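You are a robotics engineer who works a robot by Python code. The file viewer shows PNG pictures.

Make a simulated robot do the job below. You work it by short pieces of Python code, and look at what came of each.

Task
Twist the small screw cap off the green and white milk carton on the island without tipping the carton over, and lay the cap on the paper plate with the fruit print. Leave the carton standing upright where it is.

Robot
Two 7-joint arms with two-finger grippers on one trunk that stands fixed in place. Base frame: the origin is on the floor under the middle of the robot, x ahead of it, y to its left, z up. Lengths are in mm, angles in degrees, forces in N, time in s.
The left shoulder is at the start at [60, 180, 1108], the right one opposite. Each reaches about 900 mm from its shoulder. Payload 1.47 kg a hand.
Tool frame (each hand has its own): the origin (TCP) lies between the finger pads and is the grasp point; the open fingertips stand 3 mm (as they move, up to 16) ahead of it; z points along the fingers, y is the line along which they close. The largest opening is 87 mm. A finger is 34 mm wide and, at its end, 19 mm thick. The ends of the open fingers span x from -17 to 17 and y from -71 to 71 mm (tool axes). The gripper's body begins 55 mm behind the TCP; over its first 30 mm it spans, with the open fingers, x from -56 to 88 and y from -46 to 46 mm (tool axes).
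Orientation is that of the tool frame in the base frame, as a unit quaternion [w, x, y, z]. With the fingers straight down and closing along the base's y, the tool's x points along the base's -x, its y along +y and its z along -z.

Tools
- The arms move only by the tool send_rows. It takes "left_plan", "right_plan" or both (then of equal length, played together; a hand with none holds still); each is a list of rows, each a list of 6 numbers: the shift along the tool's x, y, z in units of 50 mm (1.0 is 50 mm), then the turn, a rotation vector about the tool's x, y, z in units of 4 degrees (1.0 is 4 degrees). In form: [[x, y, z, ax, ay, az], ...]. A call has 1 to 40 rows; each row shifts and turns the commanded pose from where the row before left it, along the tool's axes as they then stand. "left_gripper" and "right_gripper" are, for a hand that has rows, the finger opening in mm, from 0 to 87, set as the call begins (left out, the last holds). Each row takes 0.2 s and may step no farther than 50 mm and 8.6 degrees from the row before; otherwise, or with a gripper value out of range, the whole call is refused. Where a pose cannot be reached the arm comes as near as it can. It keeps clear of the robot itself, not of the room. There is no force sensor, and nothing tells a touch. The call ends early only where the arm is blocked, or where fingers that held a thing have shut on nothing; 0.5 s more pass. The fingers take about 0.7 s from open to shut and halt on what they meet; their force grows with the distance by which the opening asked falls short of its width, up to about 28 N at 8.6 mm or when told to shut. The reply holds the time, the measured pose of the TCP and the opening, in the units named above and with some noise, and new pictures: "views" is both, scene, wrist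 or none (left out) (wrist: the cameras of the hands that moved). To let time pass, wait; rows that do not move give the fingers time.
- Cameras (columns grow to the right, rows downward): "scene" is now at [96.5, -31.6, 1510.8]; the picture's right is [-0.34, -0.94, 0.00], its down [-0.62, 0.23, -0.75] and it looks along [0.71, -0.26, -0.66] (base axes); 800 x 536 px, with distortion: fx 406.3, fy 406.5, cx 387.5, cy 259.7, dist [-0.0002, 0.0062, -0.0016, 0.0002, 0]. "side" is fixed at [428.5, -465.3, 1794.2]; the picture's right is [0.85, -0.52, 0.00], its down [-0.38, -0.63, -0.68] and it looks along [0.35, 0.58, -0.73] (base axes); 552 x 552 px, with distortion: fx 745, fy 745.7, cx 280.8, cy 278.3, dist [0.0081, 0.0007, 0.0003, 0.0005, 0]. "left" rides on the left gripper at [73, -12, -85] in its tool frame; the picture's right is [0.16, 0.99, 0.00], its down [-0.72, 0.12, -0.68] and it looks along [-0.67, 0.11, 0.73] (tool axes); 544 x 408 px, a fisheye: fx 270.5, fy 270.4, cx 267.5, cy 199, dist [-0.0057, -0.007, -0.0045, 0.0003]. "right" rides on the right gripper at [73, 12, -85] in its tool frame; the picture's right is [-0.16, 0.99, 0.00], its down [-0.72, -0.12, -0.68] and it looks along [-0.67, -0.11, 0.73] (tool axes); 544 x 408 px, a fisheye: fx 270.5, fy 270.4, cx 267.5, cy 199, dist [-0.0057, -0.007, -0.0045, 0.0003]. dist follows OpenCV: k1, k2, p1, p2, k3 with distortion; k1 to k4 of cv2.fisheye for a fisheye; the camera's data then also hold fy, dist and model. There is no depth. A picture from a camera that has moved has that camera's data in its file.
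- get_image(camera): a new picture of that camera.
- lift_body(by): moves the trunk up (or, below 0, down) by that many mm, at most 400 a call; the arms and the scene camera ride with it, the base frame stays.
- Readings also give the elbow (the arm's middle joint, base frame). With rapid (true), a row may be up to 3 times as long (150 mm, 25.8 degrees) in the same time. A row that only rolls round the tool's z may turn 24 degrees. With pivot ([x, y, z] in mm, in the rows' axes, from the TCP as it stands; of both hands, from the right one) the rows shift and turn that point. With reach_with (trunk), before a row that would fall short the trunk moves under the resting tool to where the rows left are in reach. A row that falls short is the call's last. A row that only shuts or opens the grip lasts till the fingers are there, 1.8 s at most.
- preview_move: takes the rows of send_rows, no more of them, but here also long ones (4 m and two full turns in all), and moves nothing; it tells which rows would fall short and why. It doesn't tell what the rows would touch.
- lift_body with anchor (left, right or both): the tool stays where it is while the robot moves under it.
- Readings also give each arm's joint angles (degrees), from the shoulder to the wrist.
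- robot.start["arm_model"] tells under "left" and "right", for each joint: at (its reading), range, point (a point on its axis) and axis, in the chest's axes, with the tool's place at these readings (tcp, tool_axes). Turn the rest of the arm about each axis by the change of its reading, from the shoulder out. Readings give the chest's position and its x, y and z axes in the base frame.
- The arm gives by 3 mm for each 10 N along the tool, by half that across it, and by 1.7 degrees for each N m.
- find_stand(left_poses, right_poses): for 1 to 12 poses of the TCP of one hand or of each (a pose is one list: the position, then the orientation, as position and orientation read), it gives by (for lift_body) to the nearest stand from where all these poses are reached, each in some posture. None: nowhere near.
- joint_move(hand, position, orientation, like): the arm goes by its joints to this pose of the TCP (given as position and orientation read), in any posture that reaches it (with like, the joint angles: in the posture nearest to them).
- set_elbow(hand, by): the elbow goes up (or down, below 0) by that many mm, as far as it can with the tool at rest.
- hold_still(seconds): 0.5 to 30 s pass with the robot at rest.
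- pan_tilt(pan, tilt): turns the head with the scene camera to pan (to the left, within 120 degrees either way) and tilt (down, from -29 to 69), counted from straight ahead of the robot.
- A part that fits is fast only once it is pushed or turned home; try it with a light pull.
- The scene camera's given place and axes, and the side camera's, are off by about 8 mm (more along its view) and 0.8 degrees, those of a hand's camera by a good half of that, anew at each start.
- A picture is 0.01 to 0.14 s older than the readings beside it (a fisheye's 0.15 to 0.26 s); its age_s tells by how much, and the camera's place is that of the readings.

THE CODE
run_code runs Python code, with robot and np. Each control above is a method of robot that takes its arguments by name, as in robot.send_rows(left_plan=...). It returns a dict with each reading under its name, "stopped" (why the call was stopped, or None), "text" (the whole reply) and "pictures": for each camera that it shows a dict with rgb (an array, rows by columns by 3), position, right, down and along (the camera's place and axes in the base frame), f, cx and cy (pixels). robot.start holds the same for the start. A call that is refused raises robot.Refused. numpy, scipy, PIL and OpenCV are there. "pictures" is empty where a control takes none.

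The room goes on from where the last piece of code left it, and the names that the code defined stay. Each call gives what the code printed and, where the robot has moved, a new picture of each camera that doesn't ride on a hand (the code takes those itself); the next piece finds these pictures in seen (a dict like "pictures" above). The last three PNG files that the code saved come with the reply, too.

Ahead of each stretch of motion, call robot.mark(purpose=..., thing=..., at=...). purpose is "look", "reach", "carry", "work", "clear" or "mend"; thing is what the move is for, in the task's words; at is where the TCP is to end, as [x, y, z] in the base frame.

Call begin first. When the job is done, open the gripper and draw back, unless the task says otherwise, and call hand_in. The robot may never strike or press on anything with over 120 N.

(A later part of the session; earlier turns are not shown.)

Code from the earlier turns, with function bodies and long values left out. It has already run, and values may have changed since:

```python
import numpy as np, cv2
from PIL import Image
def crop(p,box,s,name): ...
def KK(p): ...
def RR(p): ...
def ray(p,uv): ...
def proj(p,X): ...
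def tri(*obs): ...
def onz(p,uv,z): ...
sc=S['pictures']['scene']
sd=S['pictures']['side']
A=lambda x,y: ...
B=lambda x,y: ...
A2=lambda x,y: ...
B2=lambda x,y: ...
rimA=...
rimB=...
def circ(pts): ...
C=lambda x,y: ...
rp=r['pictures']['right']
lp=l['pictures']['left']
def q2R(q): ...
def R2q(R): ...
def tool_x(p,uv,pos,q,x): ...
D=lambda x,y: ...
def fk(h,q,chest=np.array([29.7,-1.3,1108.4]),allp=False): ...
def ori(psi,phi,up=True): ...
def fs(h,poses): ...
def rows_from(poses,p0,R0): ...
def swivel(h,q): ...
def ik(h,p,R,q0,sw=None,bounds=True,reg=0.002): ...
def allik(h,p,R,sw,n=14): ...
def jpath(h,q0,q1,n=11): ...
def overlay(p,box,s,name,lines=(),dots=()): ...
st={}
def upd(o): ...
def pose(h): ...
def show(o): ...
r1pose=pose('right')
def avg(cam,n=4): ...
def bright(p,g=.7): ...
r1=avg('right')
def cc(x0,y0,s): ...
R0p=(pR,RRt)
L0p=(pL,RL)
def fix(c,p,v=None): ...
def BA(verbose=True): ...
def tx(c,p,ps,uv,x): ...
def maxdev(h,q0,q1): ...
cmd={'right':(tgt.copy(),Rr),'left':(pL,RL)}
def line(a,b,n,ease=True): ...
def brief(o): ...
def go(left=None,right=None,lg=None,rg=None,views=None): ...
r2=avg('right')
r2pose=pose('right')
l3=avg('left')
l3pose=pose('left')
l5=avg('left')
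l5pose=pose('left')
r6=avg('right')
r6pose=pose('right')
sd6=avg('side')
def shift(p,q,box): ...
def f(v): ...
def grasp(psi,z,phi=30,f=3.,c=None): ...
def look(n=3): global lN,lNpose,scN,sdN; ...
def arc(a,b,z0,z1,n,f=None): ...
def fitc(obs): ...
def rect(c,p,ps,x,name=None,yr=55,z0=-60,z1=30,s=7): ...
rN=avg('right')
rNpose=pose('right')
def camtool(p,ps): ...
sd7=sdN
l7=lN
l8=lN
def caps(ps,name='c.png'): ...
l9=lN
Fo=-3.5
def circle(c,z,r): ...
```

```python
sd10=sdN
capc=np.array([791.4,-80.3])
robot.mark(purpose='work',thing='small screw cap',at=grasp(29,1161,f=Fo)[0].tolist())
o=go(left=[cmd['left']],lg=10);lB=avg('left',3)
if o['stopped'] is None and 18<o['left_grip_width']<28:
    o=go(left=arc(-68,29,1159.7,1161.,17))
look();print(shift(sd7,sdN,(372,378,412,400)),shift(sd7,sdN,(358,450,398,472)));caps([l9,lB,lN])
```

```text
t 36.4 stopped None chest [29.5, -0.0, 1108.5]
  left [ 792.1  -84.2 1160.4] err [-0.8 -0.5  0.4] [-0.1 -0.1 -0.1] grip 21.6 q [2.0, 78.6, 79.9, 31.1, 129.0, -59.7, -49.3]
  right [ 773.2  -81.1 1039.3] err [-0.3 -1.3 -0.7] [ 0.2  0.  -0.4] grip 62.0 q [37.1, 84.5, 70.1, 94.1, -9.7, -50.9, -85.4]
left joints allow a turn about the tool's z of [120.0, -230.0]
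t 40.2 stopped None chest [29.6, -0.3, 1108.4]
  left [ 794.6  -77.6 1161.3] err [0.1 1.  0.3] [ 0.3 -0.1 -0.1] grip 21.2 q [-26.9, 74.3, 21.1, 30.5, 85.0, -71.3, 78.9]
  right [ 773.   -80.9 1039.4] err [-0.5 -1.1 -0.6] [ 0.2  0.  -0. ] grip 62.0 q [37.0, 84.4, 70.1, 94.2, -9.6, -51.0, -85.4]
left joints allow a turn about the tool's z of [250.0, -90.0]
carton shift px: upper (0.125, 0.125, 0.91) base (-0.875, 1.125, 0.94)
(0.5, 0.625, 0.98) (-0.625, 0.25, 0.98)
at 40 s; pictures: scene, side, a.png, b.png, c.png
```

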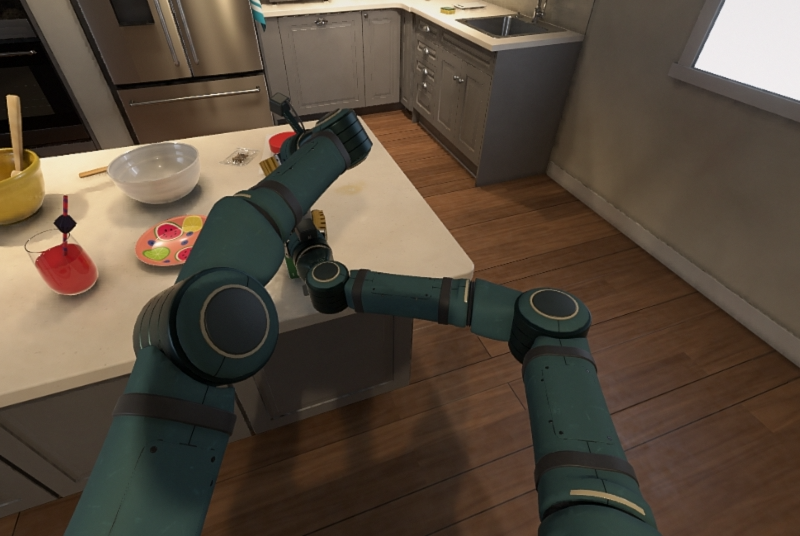

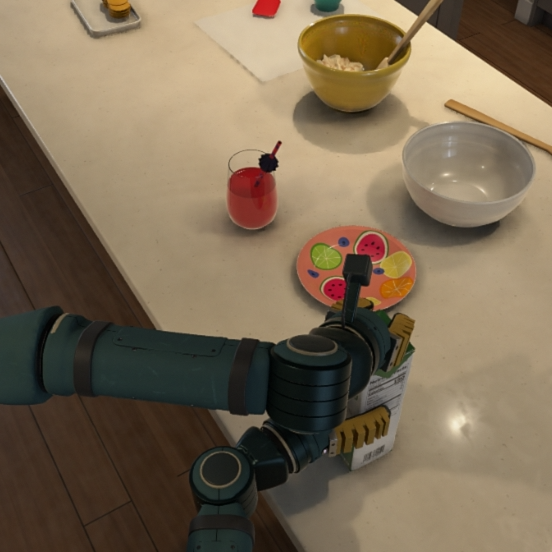

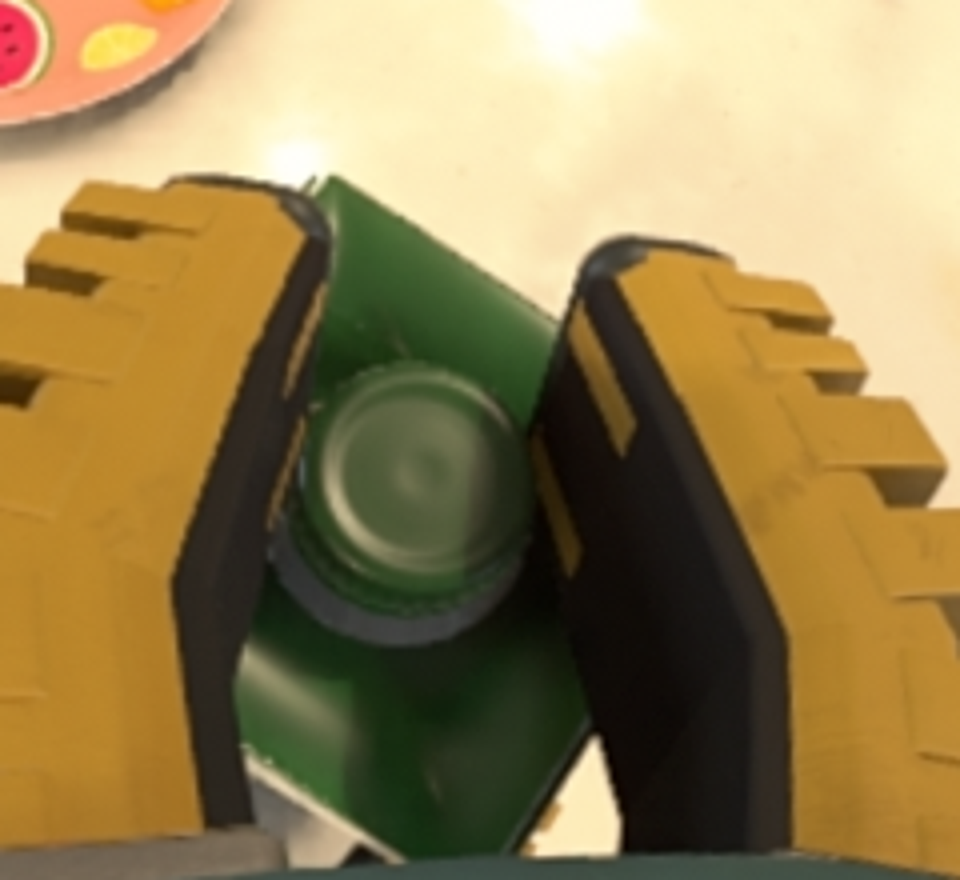

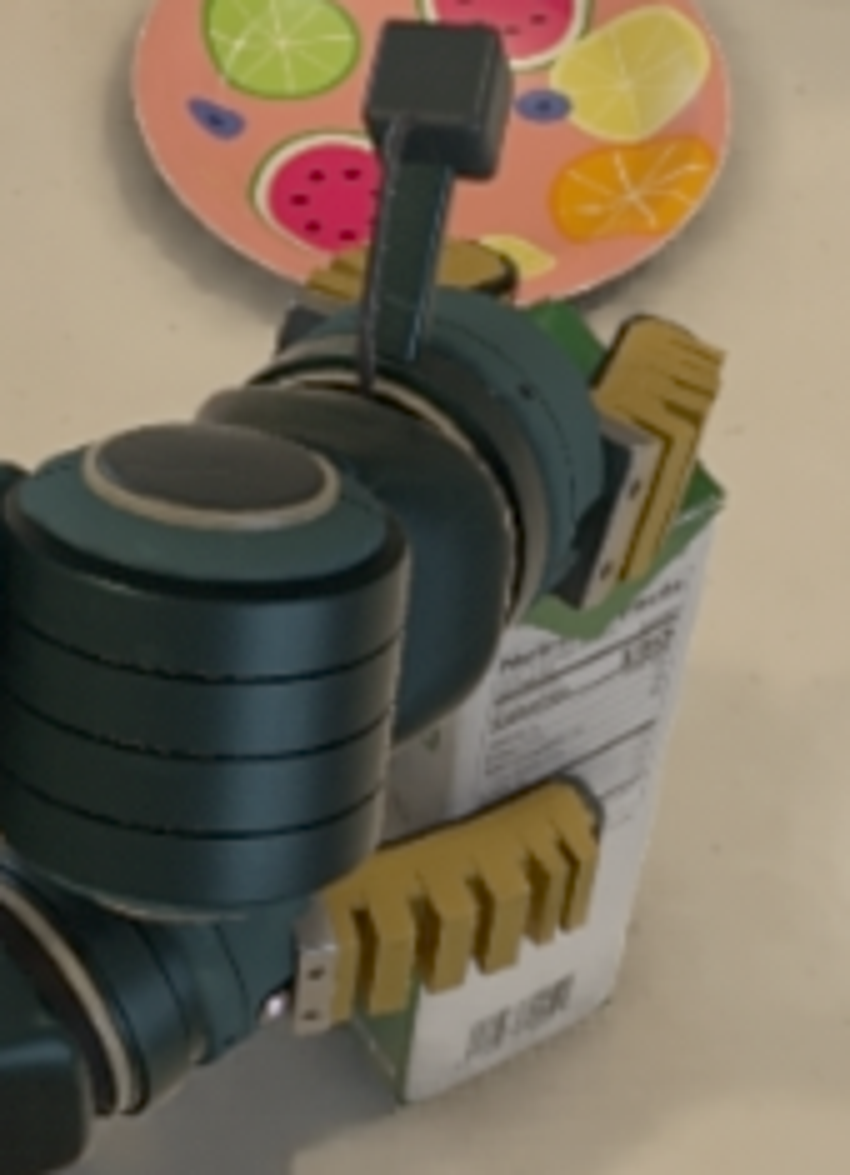

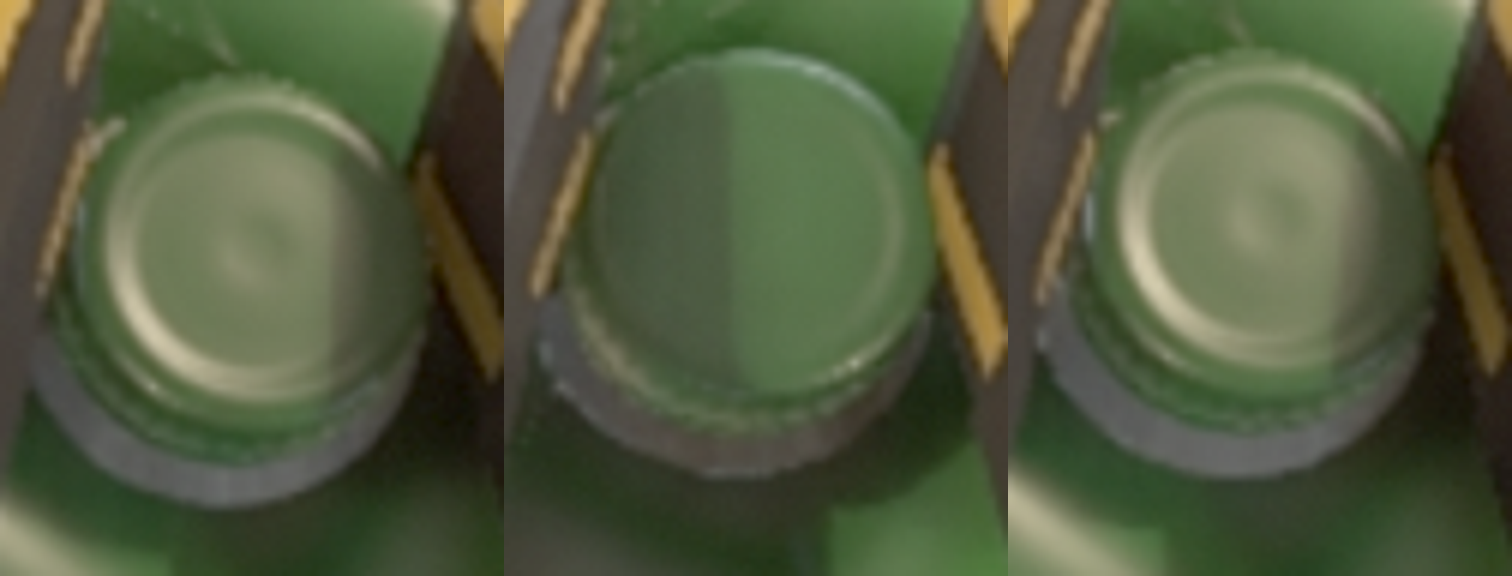

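```python
l11=lN
capc=np.array([791.8,-80.5])
robot.mark(purpose='reach',thing='small screw cap',at=grasp(-68,1160.5,f=Fo)[0].tolist())
o=go(left=[cmd['left']]*2+arc(29,-68,1161.2,1160.3,15),lg=44)
look();print(shift(sd7,sdN,(372,378,412,400)),shift(sd7,sdN,(358,450,398,472)))
Image.fromarray(np.hstack([np.array(overlay(bright(p,.6),(355,312,418,380),8,None)) for p in (sd6,sd10,sdN)])).save('c.png')
```

```text
t 44.5 stopped None chest [29.5, 0.1, 1108.6]
  left [ 792.3  -83.8 1161.2] err [-0.8 -0.1  0.9] [-0.1 -0.3  0.1] grip 45.2 q [2.1, 78.2, 78.4, 31.6, 130.2, -59.0, -49.2]
  right [ 772.8  -80.6 1039.3] err [-0.7 -0.8 -0.7] [ 0.1  0.  -0.1] grip 62.0 q [37.0, 84.4, 70.0, 94.2, -9.6, -51.0, -85.4]
left joints allow a turn about the tool's z of [120.0, -230.0]
carton shift px: upper (-0.375, 0.0, 0.91) base (-0.875, 1.0, 0.94)
(0.125, 0.5, 0.98) (-0.75, 0.25, 0.99)
at 44 s; pictures: scene, side, a.png, b.png, c.png
```

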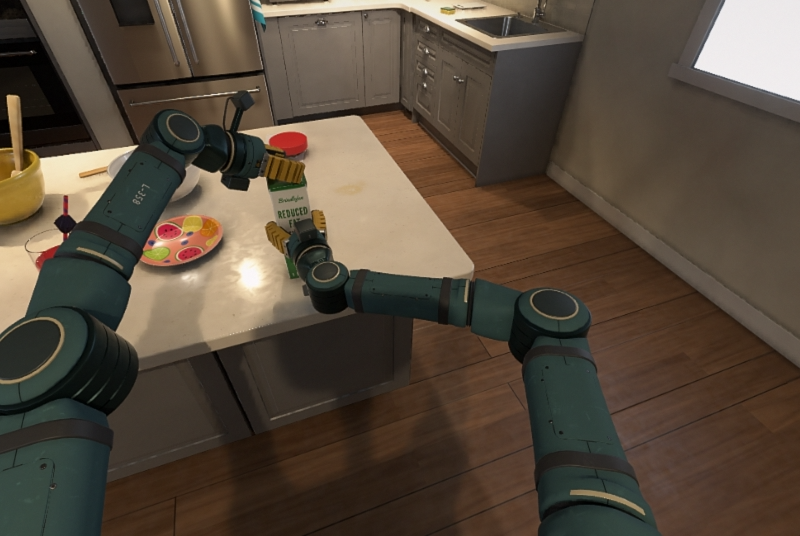

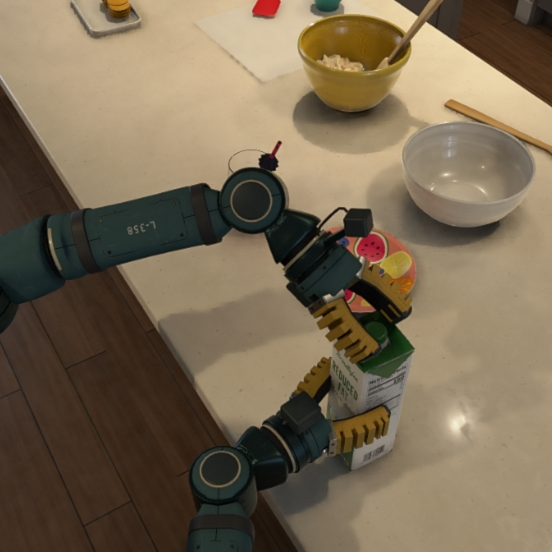

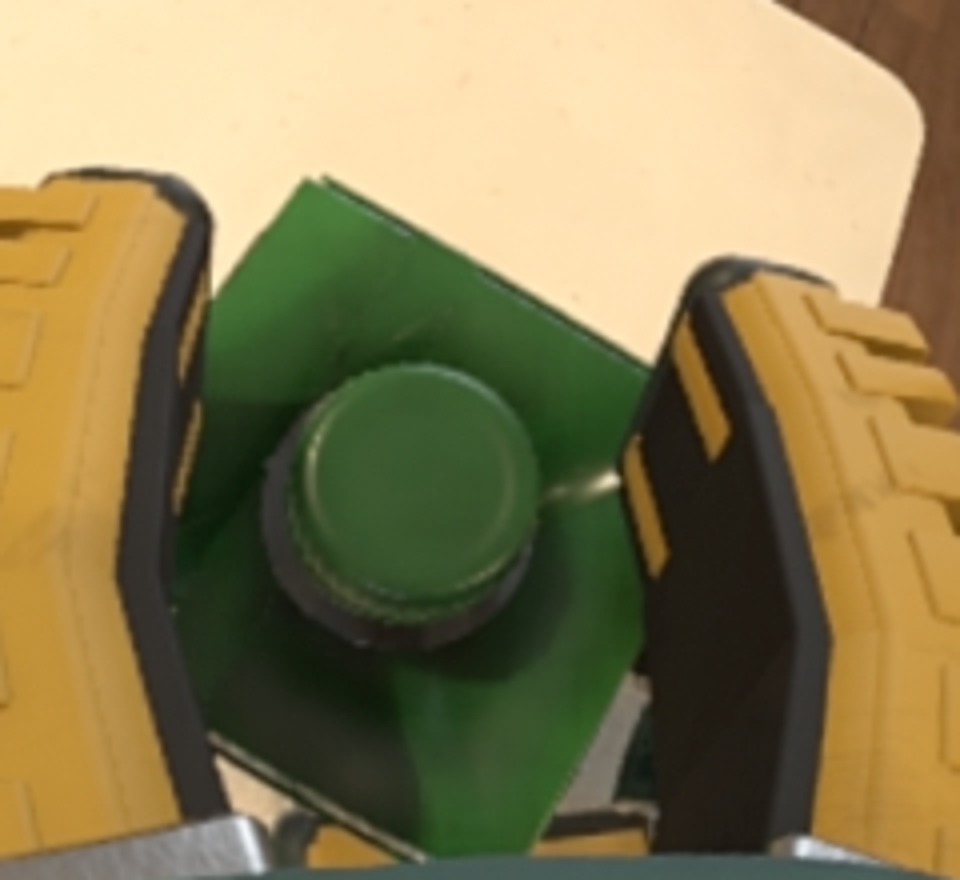

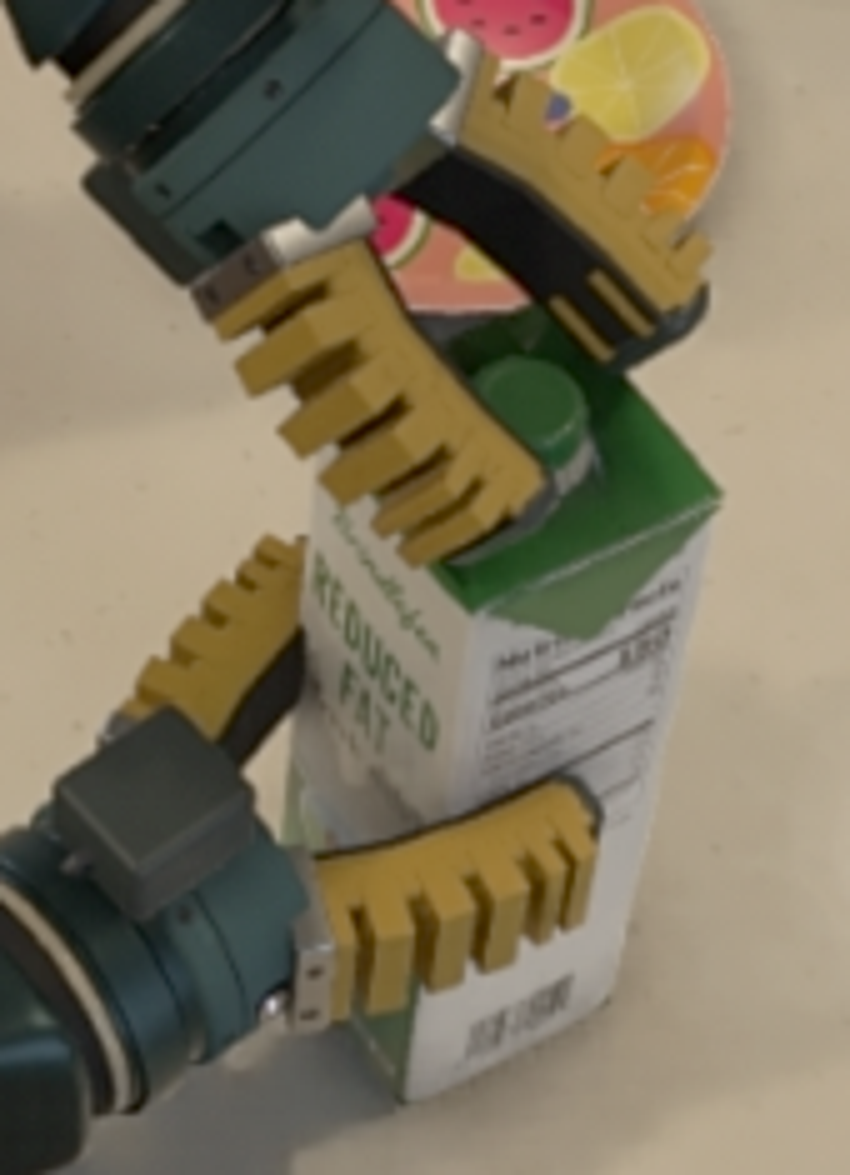

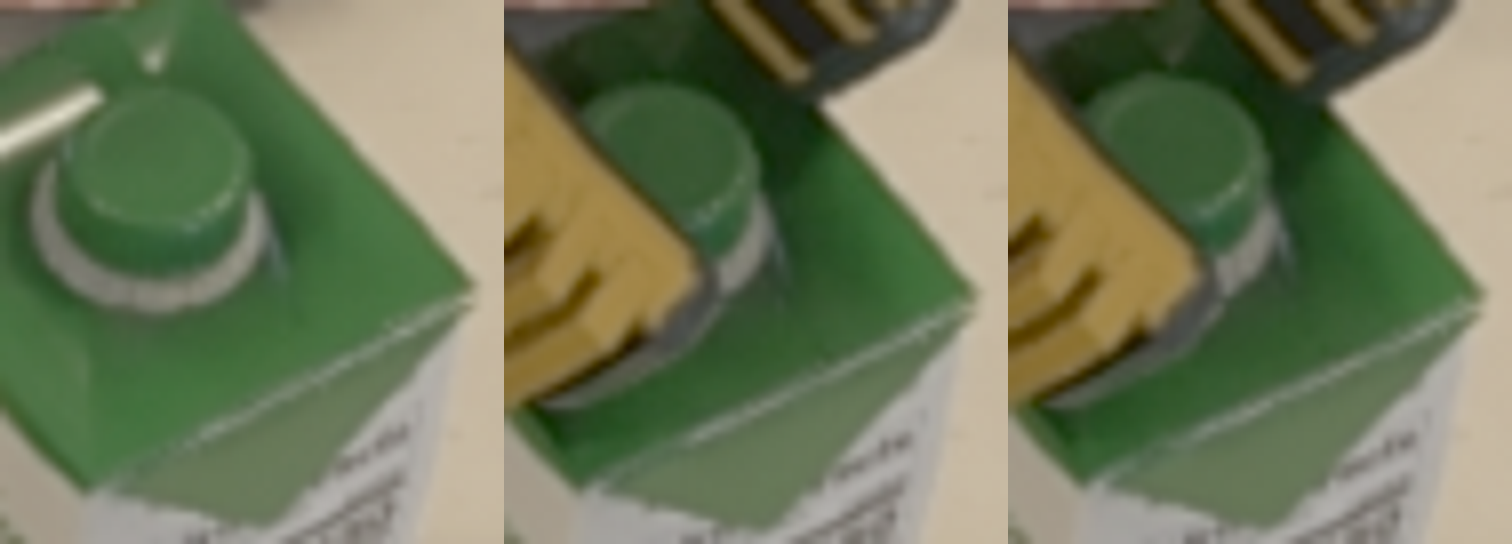

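```python
sd12=sdN
capc=np.array([791.4,-80.3])
robot.mark(purpose='work',thing='small screw cap',at=grasp(29,1165,f=Fo)[0].tolist())
o=go(left=[cmd['left']],lg=10);lB=avg('left',3)
if o['stopped'] is None and 18<o['left_grip_width']<28:
    o=go(left=arc(-68,29,1160.4,1162.,17)+[grasp(29,z,f=Fo) for z in (1163.5,1165)])
look();print(shift(sd12,sdN,(385,378,412,400)),shift(sd12,sdN,(358,450,398,472)));caps([l11,lB,lN])
```

```text
t 45.4 stopped None chest [29.5, 0.1, 1108.6]
  left [ 792.   -83.3 1161.7] err [-1.1  0.4  1.4] [-0.1 -0.2  0.1] grip 21.7 q [2.2, 78.1, 78.4, 31.8, 130.3, -59.0, -49.1]
  right [ 772.9  -80.8 1039.3] err [-0.6 -1.  -0.7] [ 0.3  0.  -0.4] grip 62.0 q [37.0, 84.4, 70.0, 94.2, -9.6, -51.0, -85.3]
left joints allow a turn about the tool's z of [120.0, -230.0]
t 49.5 stopped None chest [29.6, -0.1, 1108.6]
  left [ 794.3  -80.2 1165.6] err [-0.2 -1.6  0.6] [ 0.  -0.3  0. ] grip 20.6 q [-28.0, 74.3, 17.9, 29.4, 88.3, -70.7, 78.5]
  right [ 772.9  -80.6 1039.4] err [-0.6 -0.8 -0.6] [ 0.2  0.  -0.4] grip 61.4 q [37.0, 84.4, 70.0, 94.2, -9.7, -51.1, -85.3]
left joints allow a turn about the tool's z of [250.0, -90.0]
carton shift px: upper (-0.125, 0.0, 0.89) base (-0.875, 0.875, 0.94)
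(0.25, 0.0, 0.99) (0.0, -0.125, 1.0)
at 50 s; pictures: scene, side, a.png, b.png, c.png
```

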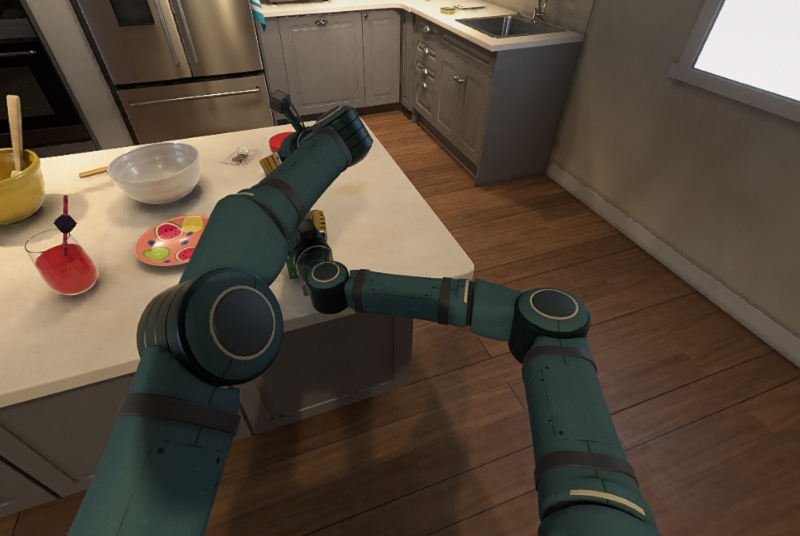

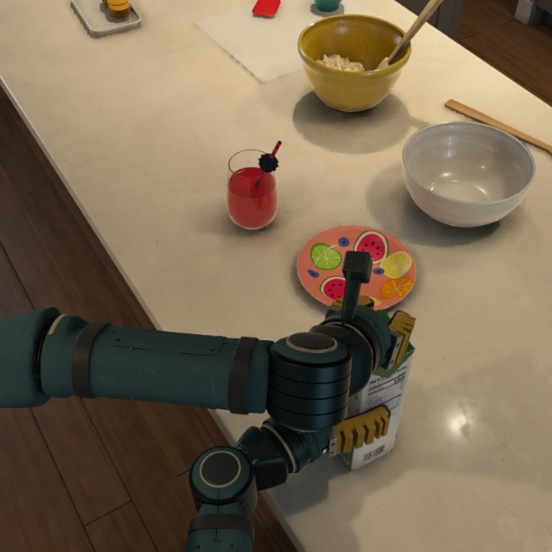

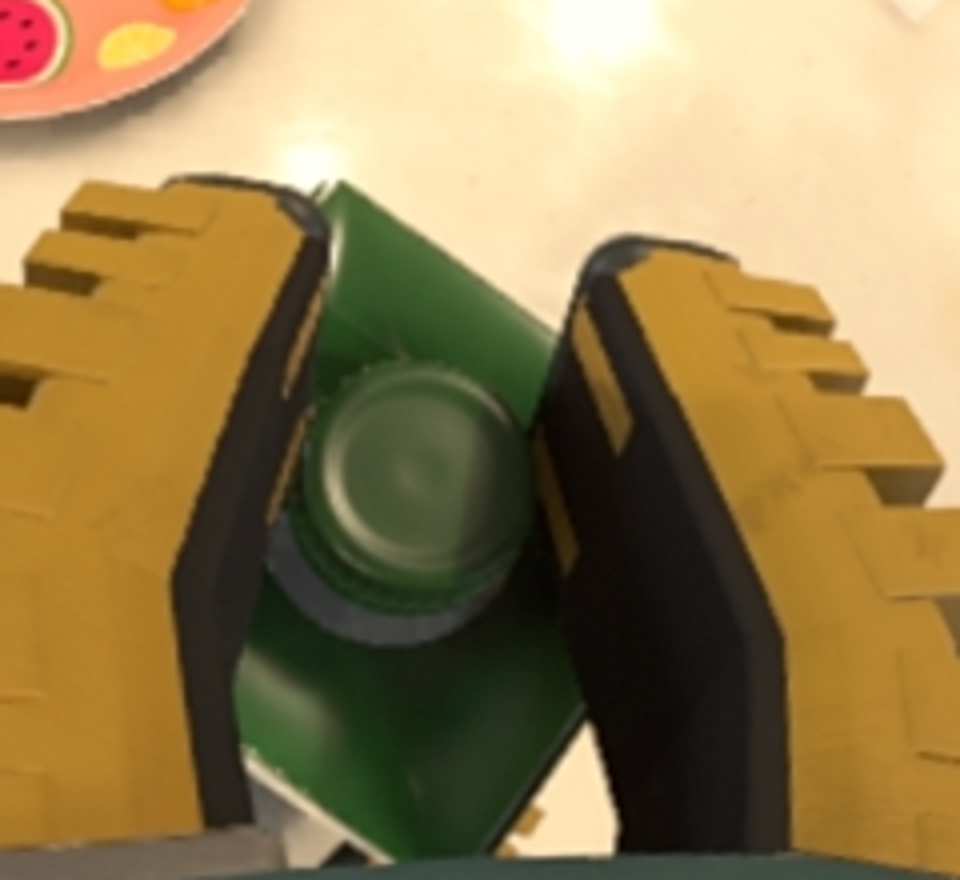

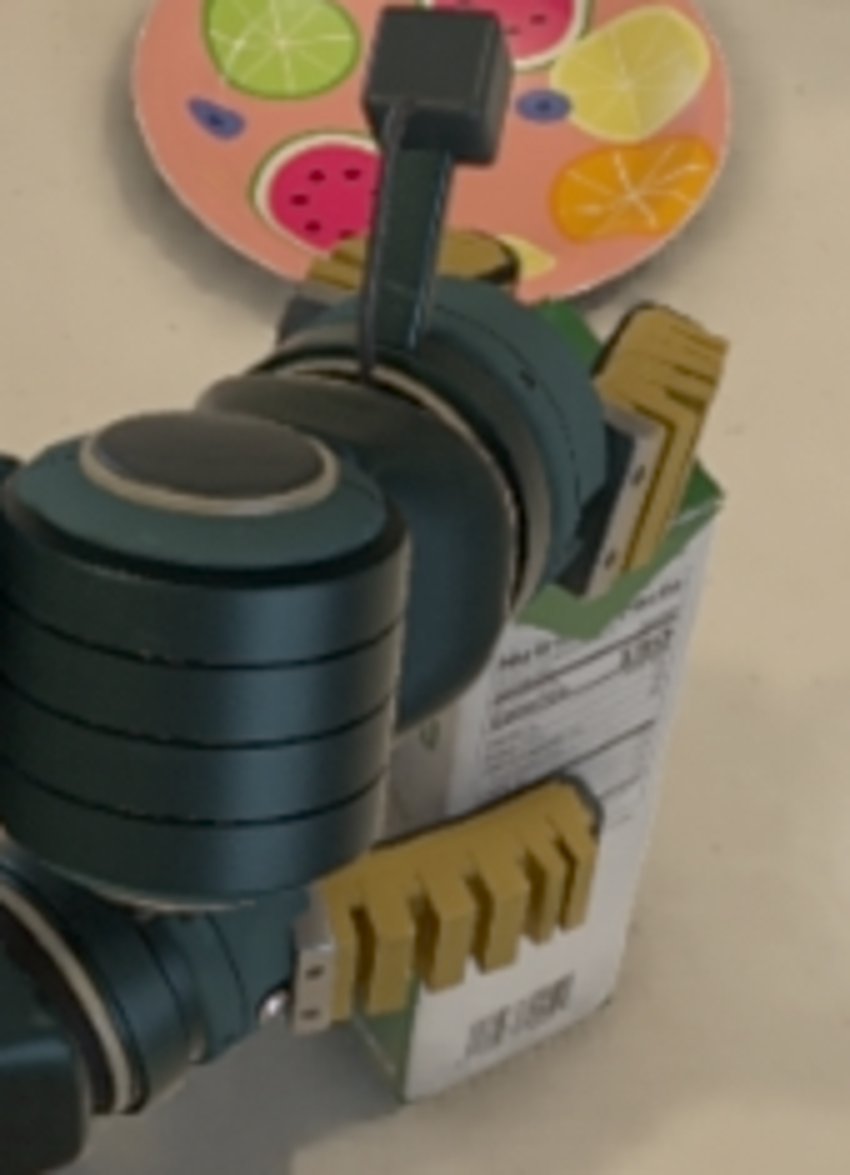

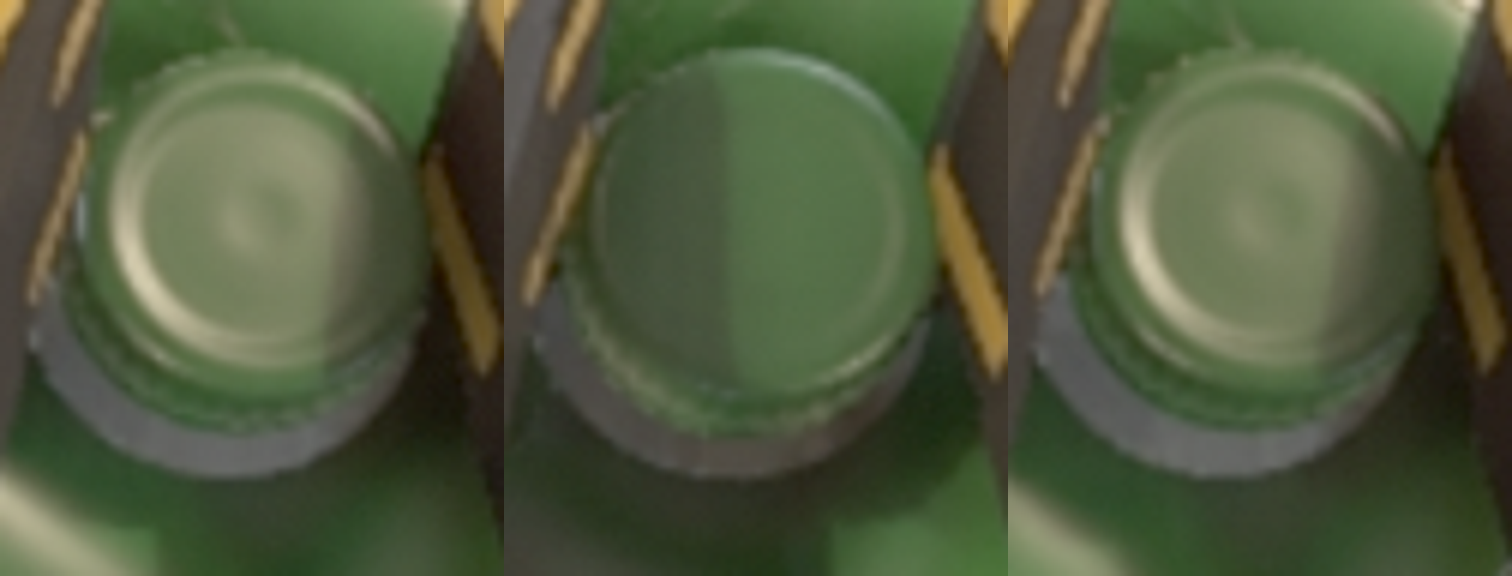

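```python
l13=lN
robot.mark(purpose='carry',thing='small screw cap',at=grasp(29,1175,f=Fo)[0].tolist())
o=go(left=[grasp(29,z,f=Fo) for z in (1167,1169.5,1172,1175)])
look();print(shift(sd12,sdN,(385,378,412,400)),shift(sd12,sdN,(358,450,398,472)));caps([lB,l13,lN])
```

```text
t 50.6 stopped None chest [29.6, -0.1, 1108.6]
  left [ 794.4  -79.6 1175.9] err [-0.1 -1.   0.9] [-0.1 -0.2 -0.1] grip 20.6 q [-28.6, 75.1, 18.4, 26.2, 88.7, -71.1, 76.0]
  right [ 772.9  -80.6 1039.4] err [-0.6 -0.8 -0.6] [ 0.1  0.  -0.3] grip 61.4 q [37.0, 84.4, 70.0, 94.2, -9.7, -51.0, -85.3]
left joints allow a turn about the tool's z of [240.0, -90.0]
carton shift px: upper (-0.25, 0.125, 0.89) base (-0.875, 0.875, 0.93)
(0.375, 0.0, 0.99) (0.0, -0.125, 1.0)
at 51 s; pictures: scene, side, a.png, b.png, c.png
```

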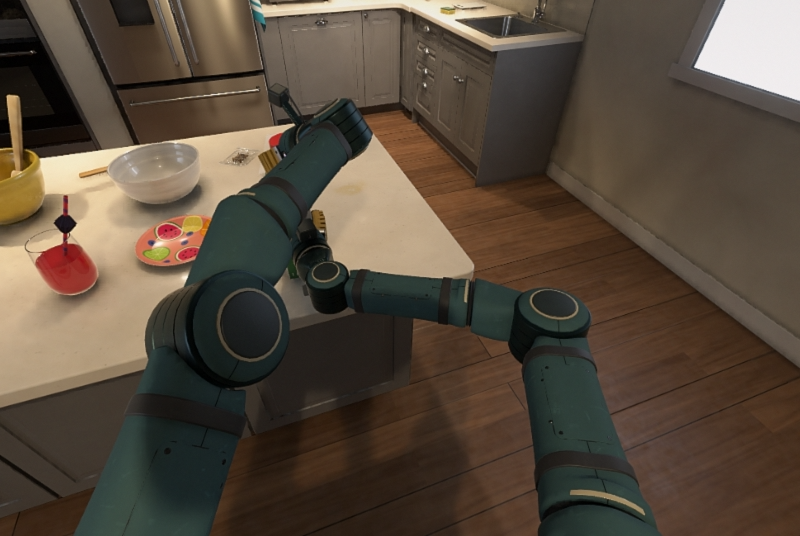

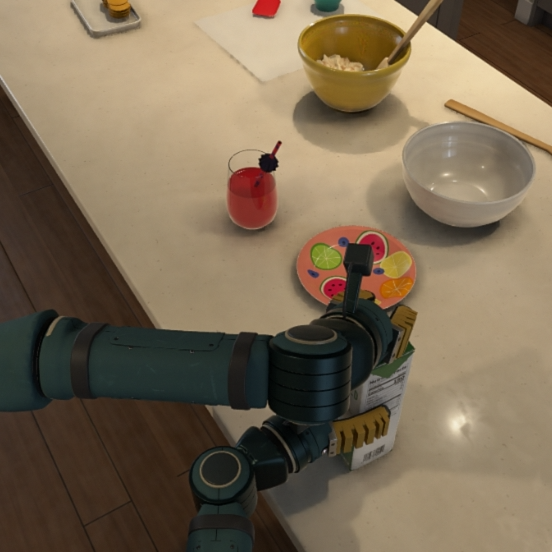

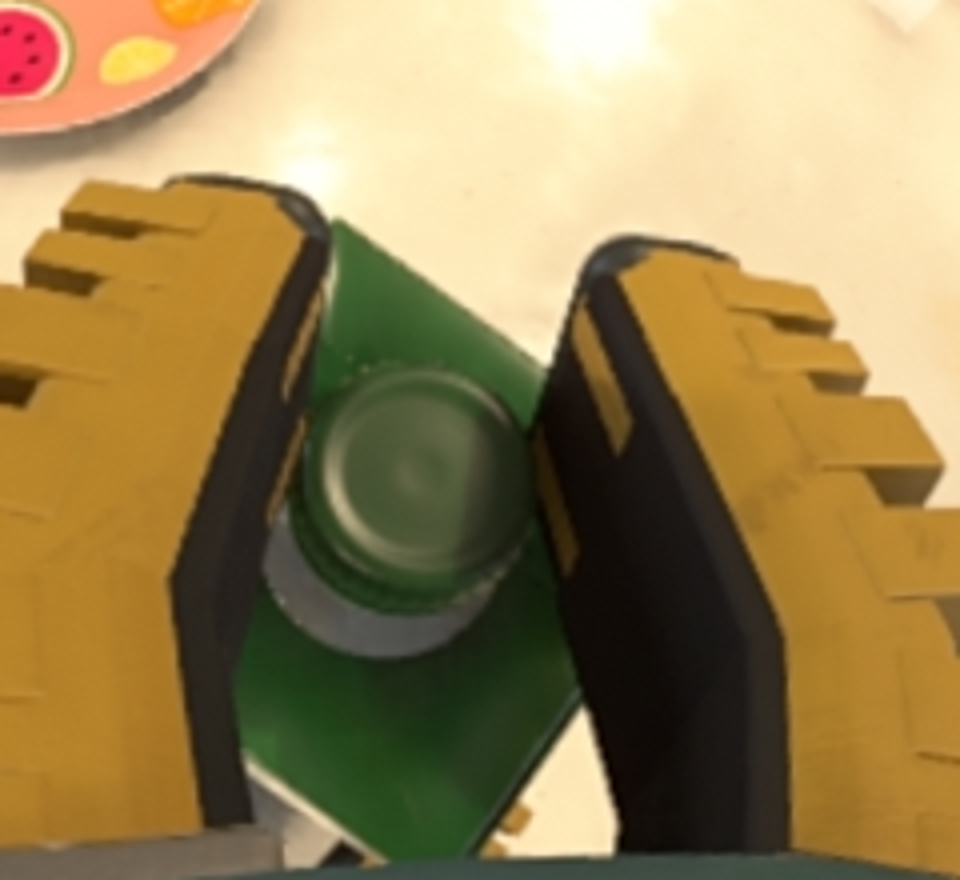

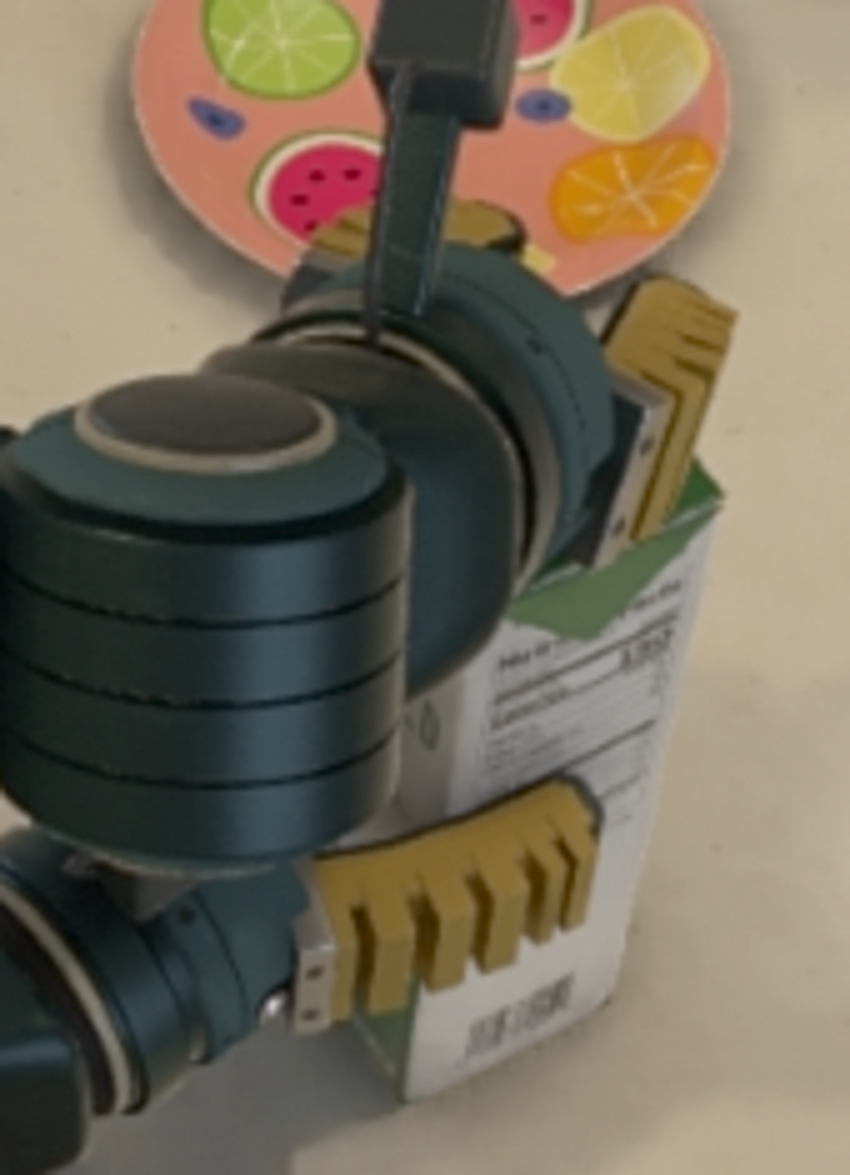

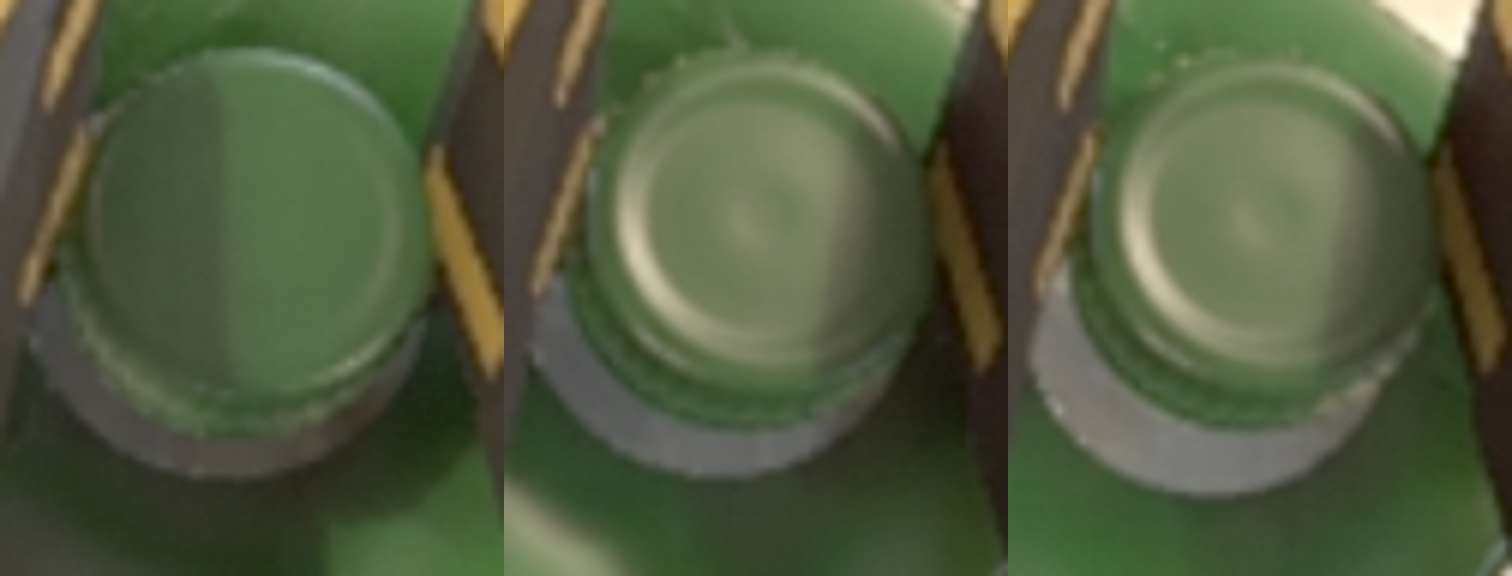

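```python
for z in (928,932,936,940): print(z,circ([onz(fix('scene',sc),q,z) for q in rimA]),circ([onz(fix('side',sd),q,z) for q in rimB]))
from scipy.interpolate import PchipInterpolator, CubicSpline
def spline(W,n,up=True,ease=.6):
    W=np.array(W,float);d=np.r_[0,np.cumsum(np.linalg.norm(np.diff(W[:,:3],axis=0),axis=1)**.8)];sp=PchipInterpolator(d/d[-1],W);out=[]
    for i in range(1,n+1):
        s=i/n;s=(1-ease)*s+ease*(3*s*s-2*s**3);v=sp(s);out.append((v[:3],ori(v[3],v[4],up)))
    return out
W=[[*cmd['left'][0],29,30],[792,-68,1195,27,30],[815,20,1195,22,30],[860,130,1130,14,30],[905,170,1030,8,29.5],[917,174,985,7,29]]
path=spline(W,22)
q=st['left_joint angles']
for p,R in path[1::2]+[(np.array([922,175,940.]),ori(7,29))]:
    q,e=ik('left',p,R,q);ps=fk('left',q,allp=True)[2];print(p,q,round(e,1),round(np.linalg.norm(ps[5]-ps[1])),ps[3],ps[5])
print(robot.preview_move(left_plan=rows_from(path+line(path[-1],(np.array([922,175,940.]),ori(7,29)),6),*cmd['left']))['text'])
```

```text
928 (array([976.4, 171.9,  95.9]), np.float64(3.120787449618632)) (array([971.6, 173.7,  95.8]), np.float64(2.0628776229169716))
932 (array([970.3, 170.5,  95.2]), np.float64(3.0993458006453523)) (array([969.1, 170.8,  95.3]), np.float64(2.0533663046509503))
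936 (array([964.3, 169.1,  94.6]), np.float64(3.077904141808787)) (array([966.6, 167.8,  94.9]), np.float64(2.043854988762675))
940 (array([958.3, 167.7,  93.9]), np.float64(3.0564624888612144)) (array([964.1, 164.9,  94.5]), np.float64(2.034343673305642))
[ 792.2  -72.2 1192. ] [-27.5  71.   18.8  31.5  88.8 -70.4  76.2] 0.0 694 [ 369.8   43.5 1248.4] [ 644.6 -149.4 1288.2]
[ 794.1  -53.3 1195. ] [-24.7  66.1  18.8  39.9  88.3 -67.6  78.4] 0.0 684 [ 370.1   71.2 1270. ] [ 644.  -125.8 1291.2]
[ 804.8  -13.1 1195. ] [-20.   61.4  19.   47.1  87.8 -62.9  78.8] 0.0 672 [ 371.6  108.4 1286.6] [ 652.2  -80.1 1291.2]
[ 818.9   32.1 1193.9] [-15.   57.9  19.4  51.3  87.6 -57.2  76.9] 0.0 664 [ 372.6  143.8 1295.1] [ 663.6  -28.2 1290.1]
[ 835.2   79.1 1174.4] [ -9.2  56.1  19.5  55.   86.7 -49.7  75.6] 0.0 656 [ 375.4  178.3 1293.6] [ 676.9   27.2 1270.6]
[ 853.6  120.1 1141.4] [ -3.8  56.9  19.2  55.8  85.4 -42.   74. ] 0.0 654 [ 382.3  204.5 1279.2] [ 692.7   77.  1237.6]
[ 872.8  144.9 1106. ] [ -0.3  60.3  19.3  52.9  84.8 -35.7  71. ] 0.0 660 [ 393.3  216.7 1254. ] [ 709.8  110.  1202. ]
[ 892.1  162.1 1064.1] [  2.4  65.6  19.5  47.5  84.8 -30.1  67.2] 0.0 671 [ 406.  221. 1219.] [ 727.3  134.6 1159.5]
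[ 905.6  170.2 1028.2] [  3.8  70.8  20.   41.8  85.3 -26.5  63.7] 0.0 681 [ 415.2  218.2 1185.6] [ 739.7  147.1 1122.9]
[ 913.1  173.2 1002.1] [  4.4  74.9  20.3  37.2  85.7 -24.4  61.4] 0.0 687 [ 420.3  213.  1160.5] [ 746.5  152.  1096.1]
[917. 174. 985.] [  4.6  77.7  20.5  34.   86.  -23.2  60.1] 0.0 691 [ 422.8  208.1 1143.5] [ 750.   153.5 1078.3]
[922. 175. 940.] [  4.8  85.4  22.   25.   87.9 -21.3  55. ] 0.0 700 [ 425.3  192.  1097.9] [ 755.   154.5 1033.3]
every row is in reach
at 51 s; pictures: scene, side
```

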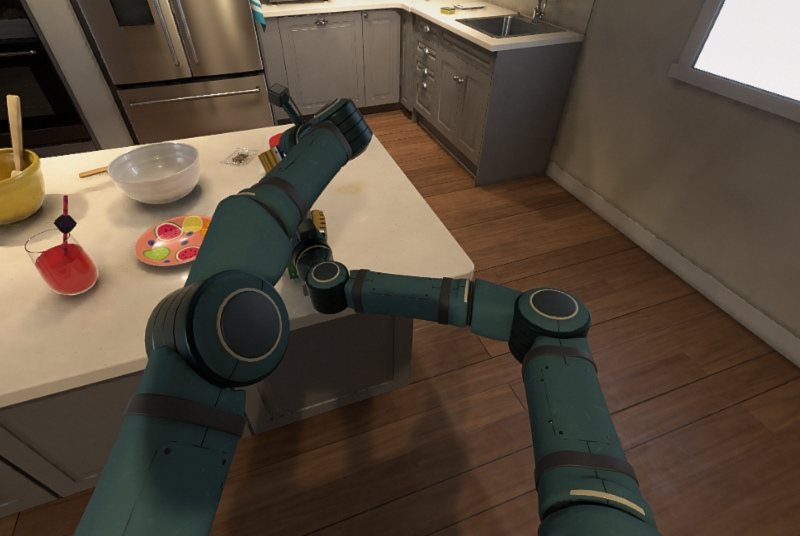

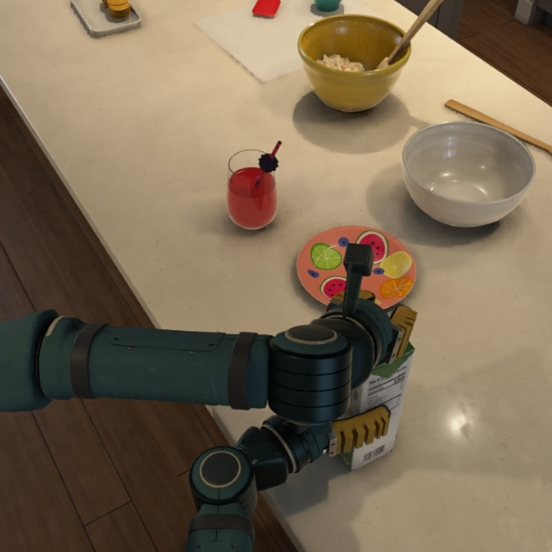

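```python
robot.mark(purpose='carry',thing='small screw cap',at=[922,173,940])
W[-1]=[917,172,975,7,29];path=spline(W,22)
o=go(left=path)
def look2():
    global lN,sdN,scN,lNpose
    lN=avg('left');sdN=avg('side');scN=avg('scene');lNpose=pose('left')
    crop(bright(lN,.9),(0,0,544,408),2,'a.png');crop(bright(sdN),(215,175,435,385),5,'b.png');crop(bright(scN),(90,150,330,310),4,'c.png')
look2()
```

```text
t 55.6 stopped None chest [30.0, -0.2, 1109.1]
  left [916.1 172.5 976.3] err [-0.9  0.5  1.3] [-0.1 -0.2 -0. ] grip 20.6 q [4.2, 78.5, 18.8, 33.9, 85.2, -22.3, 62.5]
  right [ 772.8  -80.6 1039.3] err [-0.7 -0.8 -0.7] [ 0.2  0.  -0.2] grip 61.4 q [37.0, 84.4, 69.9, 94.2, -9.7, -51.0, -85.2]
left joints allow a turn about the tool's z of [230.0, -110.0]
at 56 s; pictures: scene, side, a.png, b.png, c.png
```

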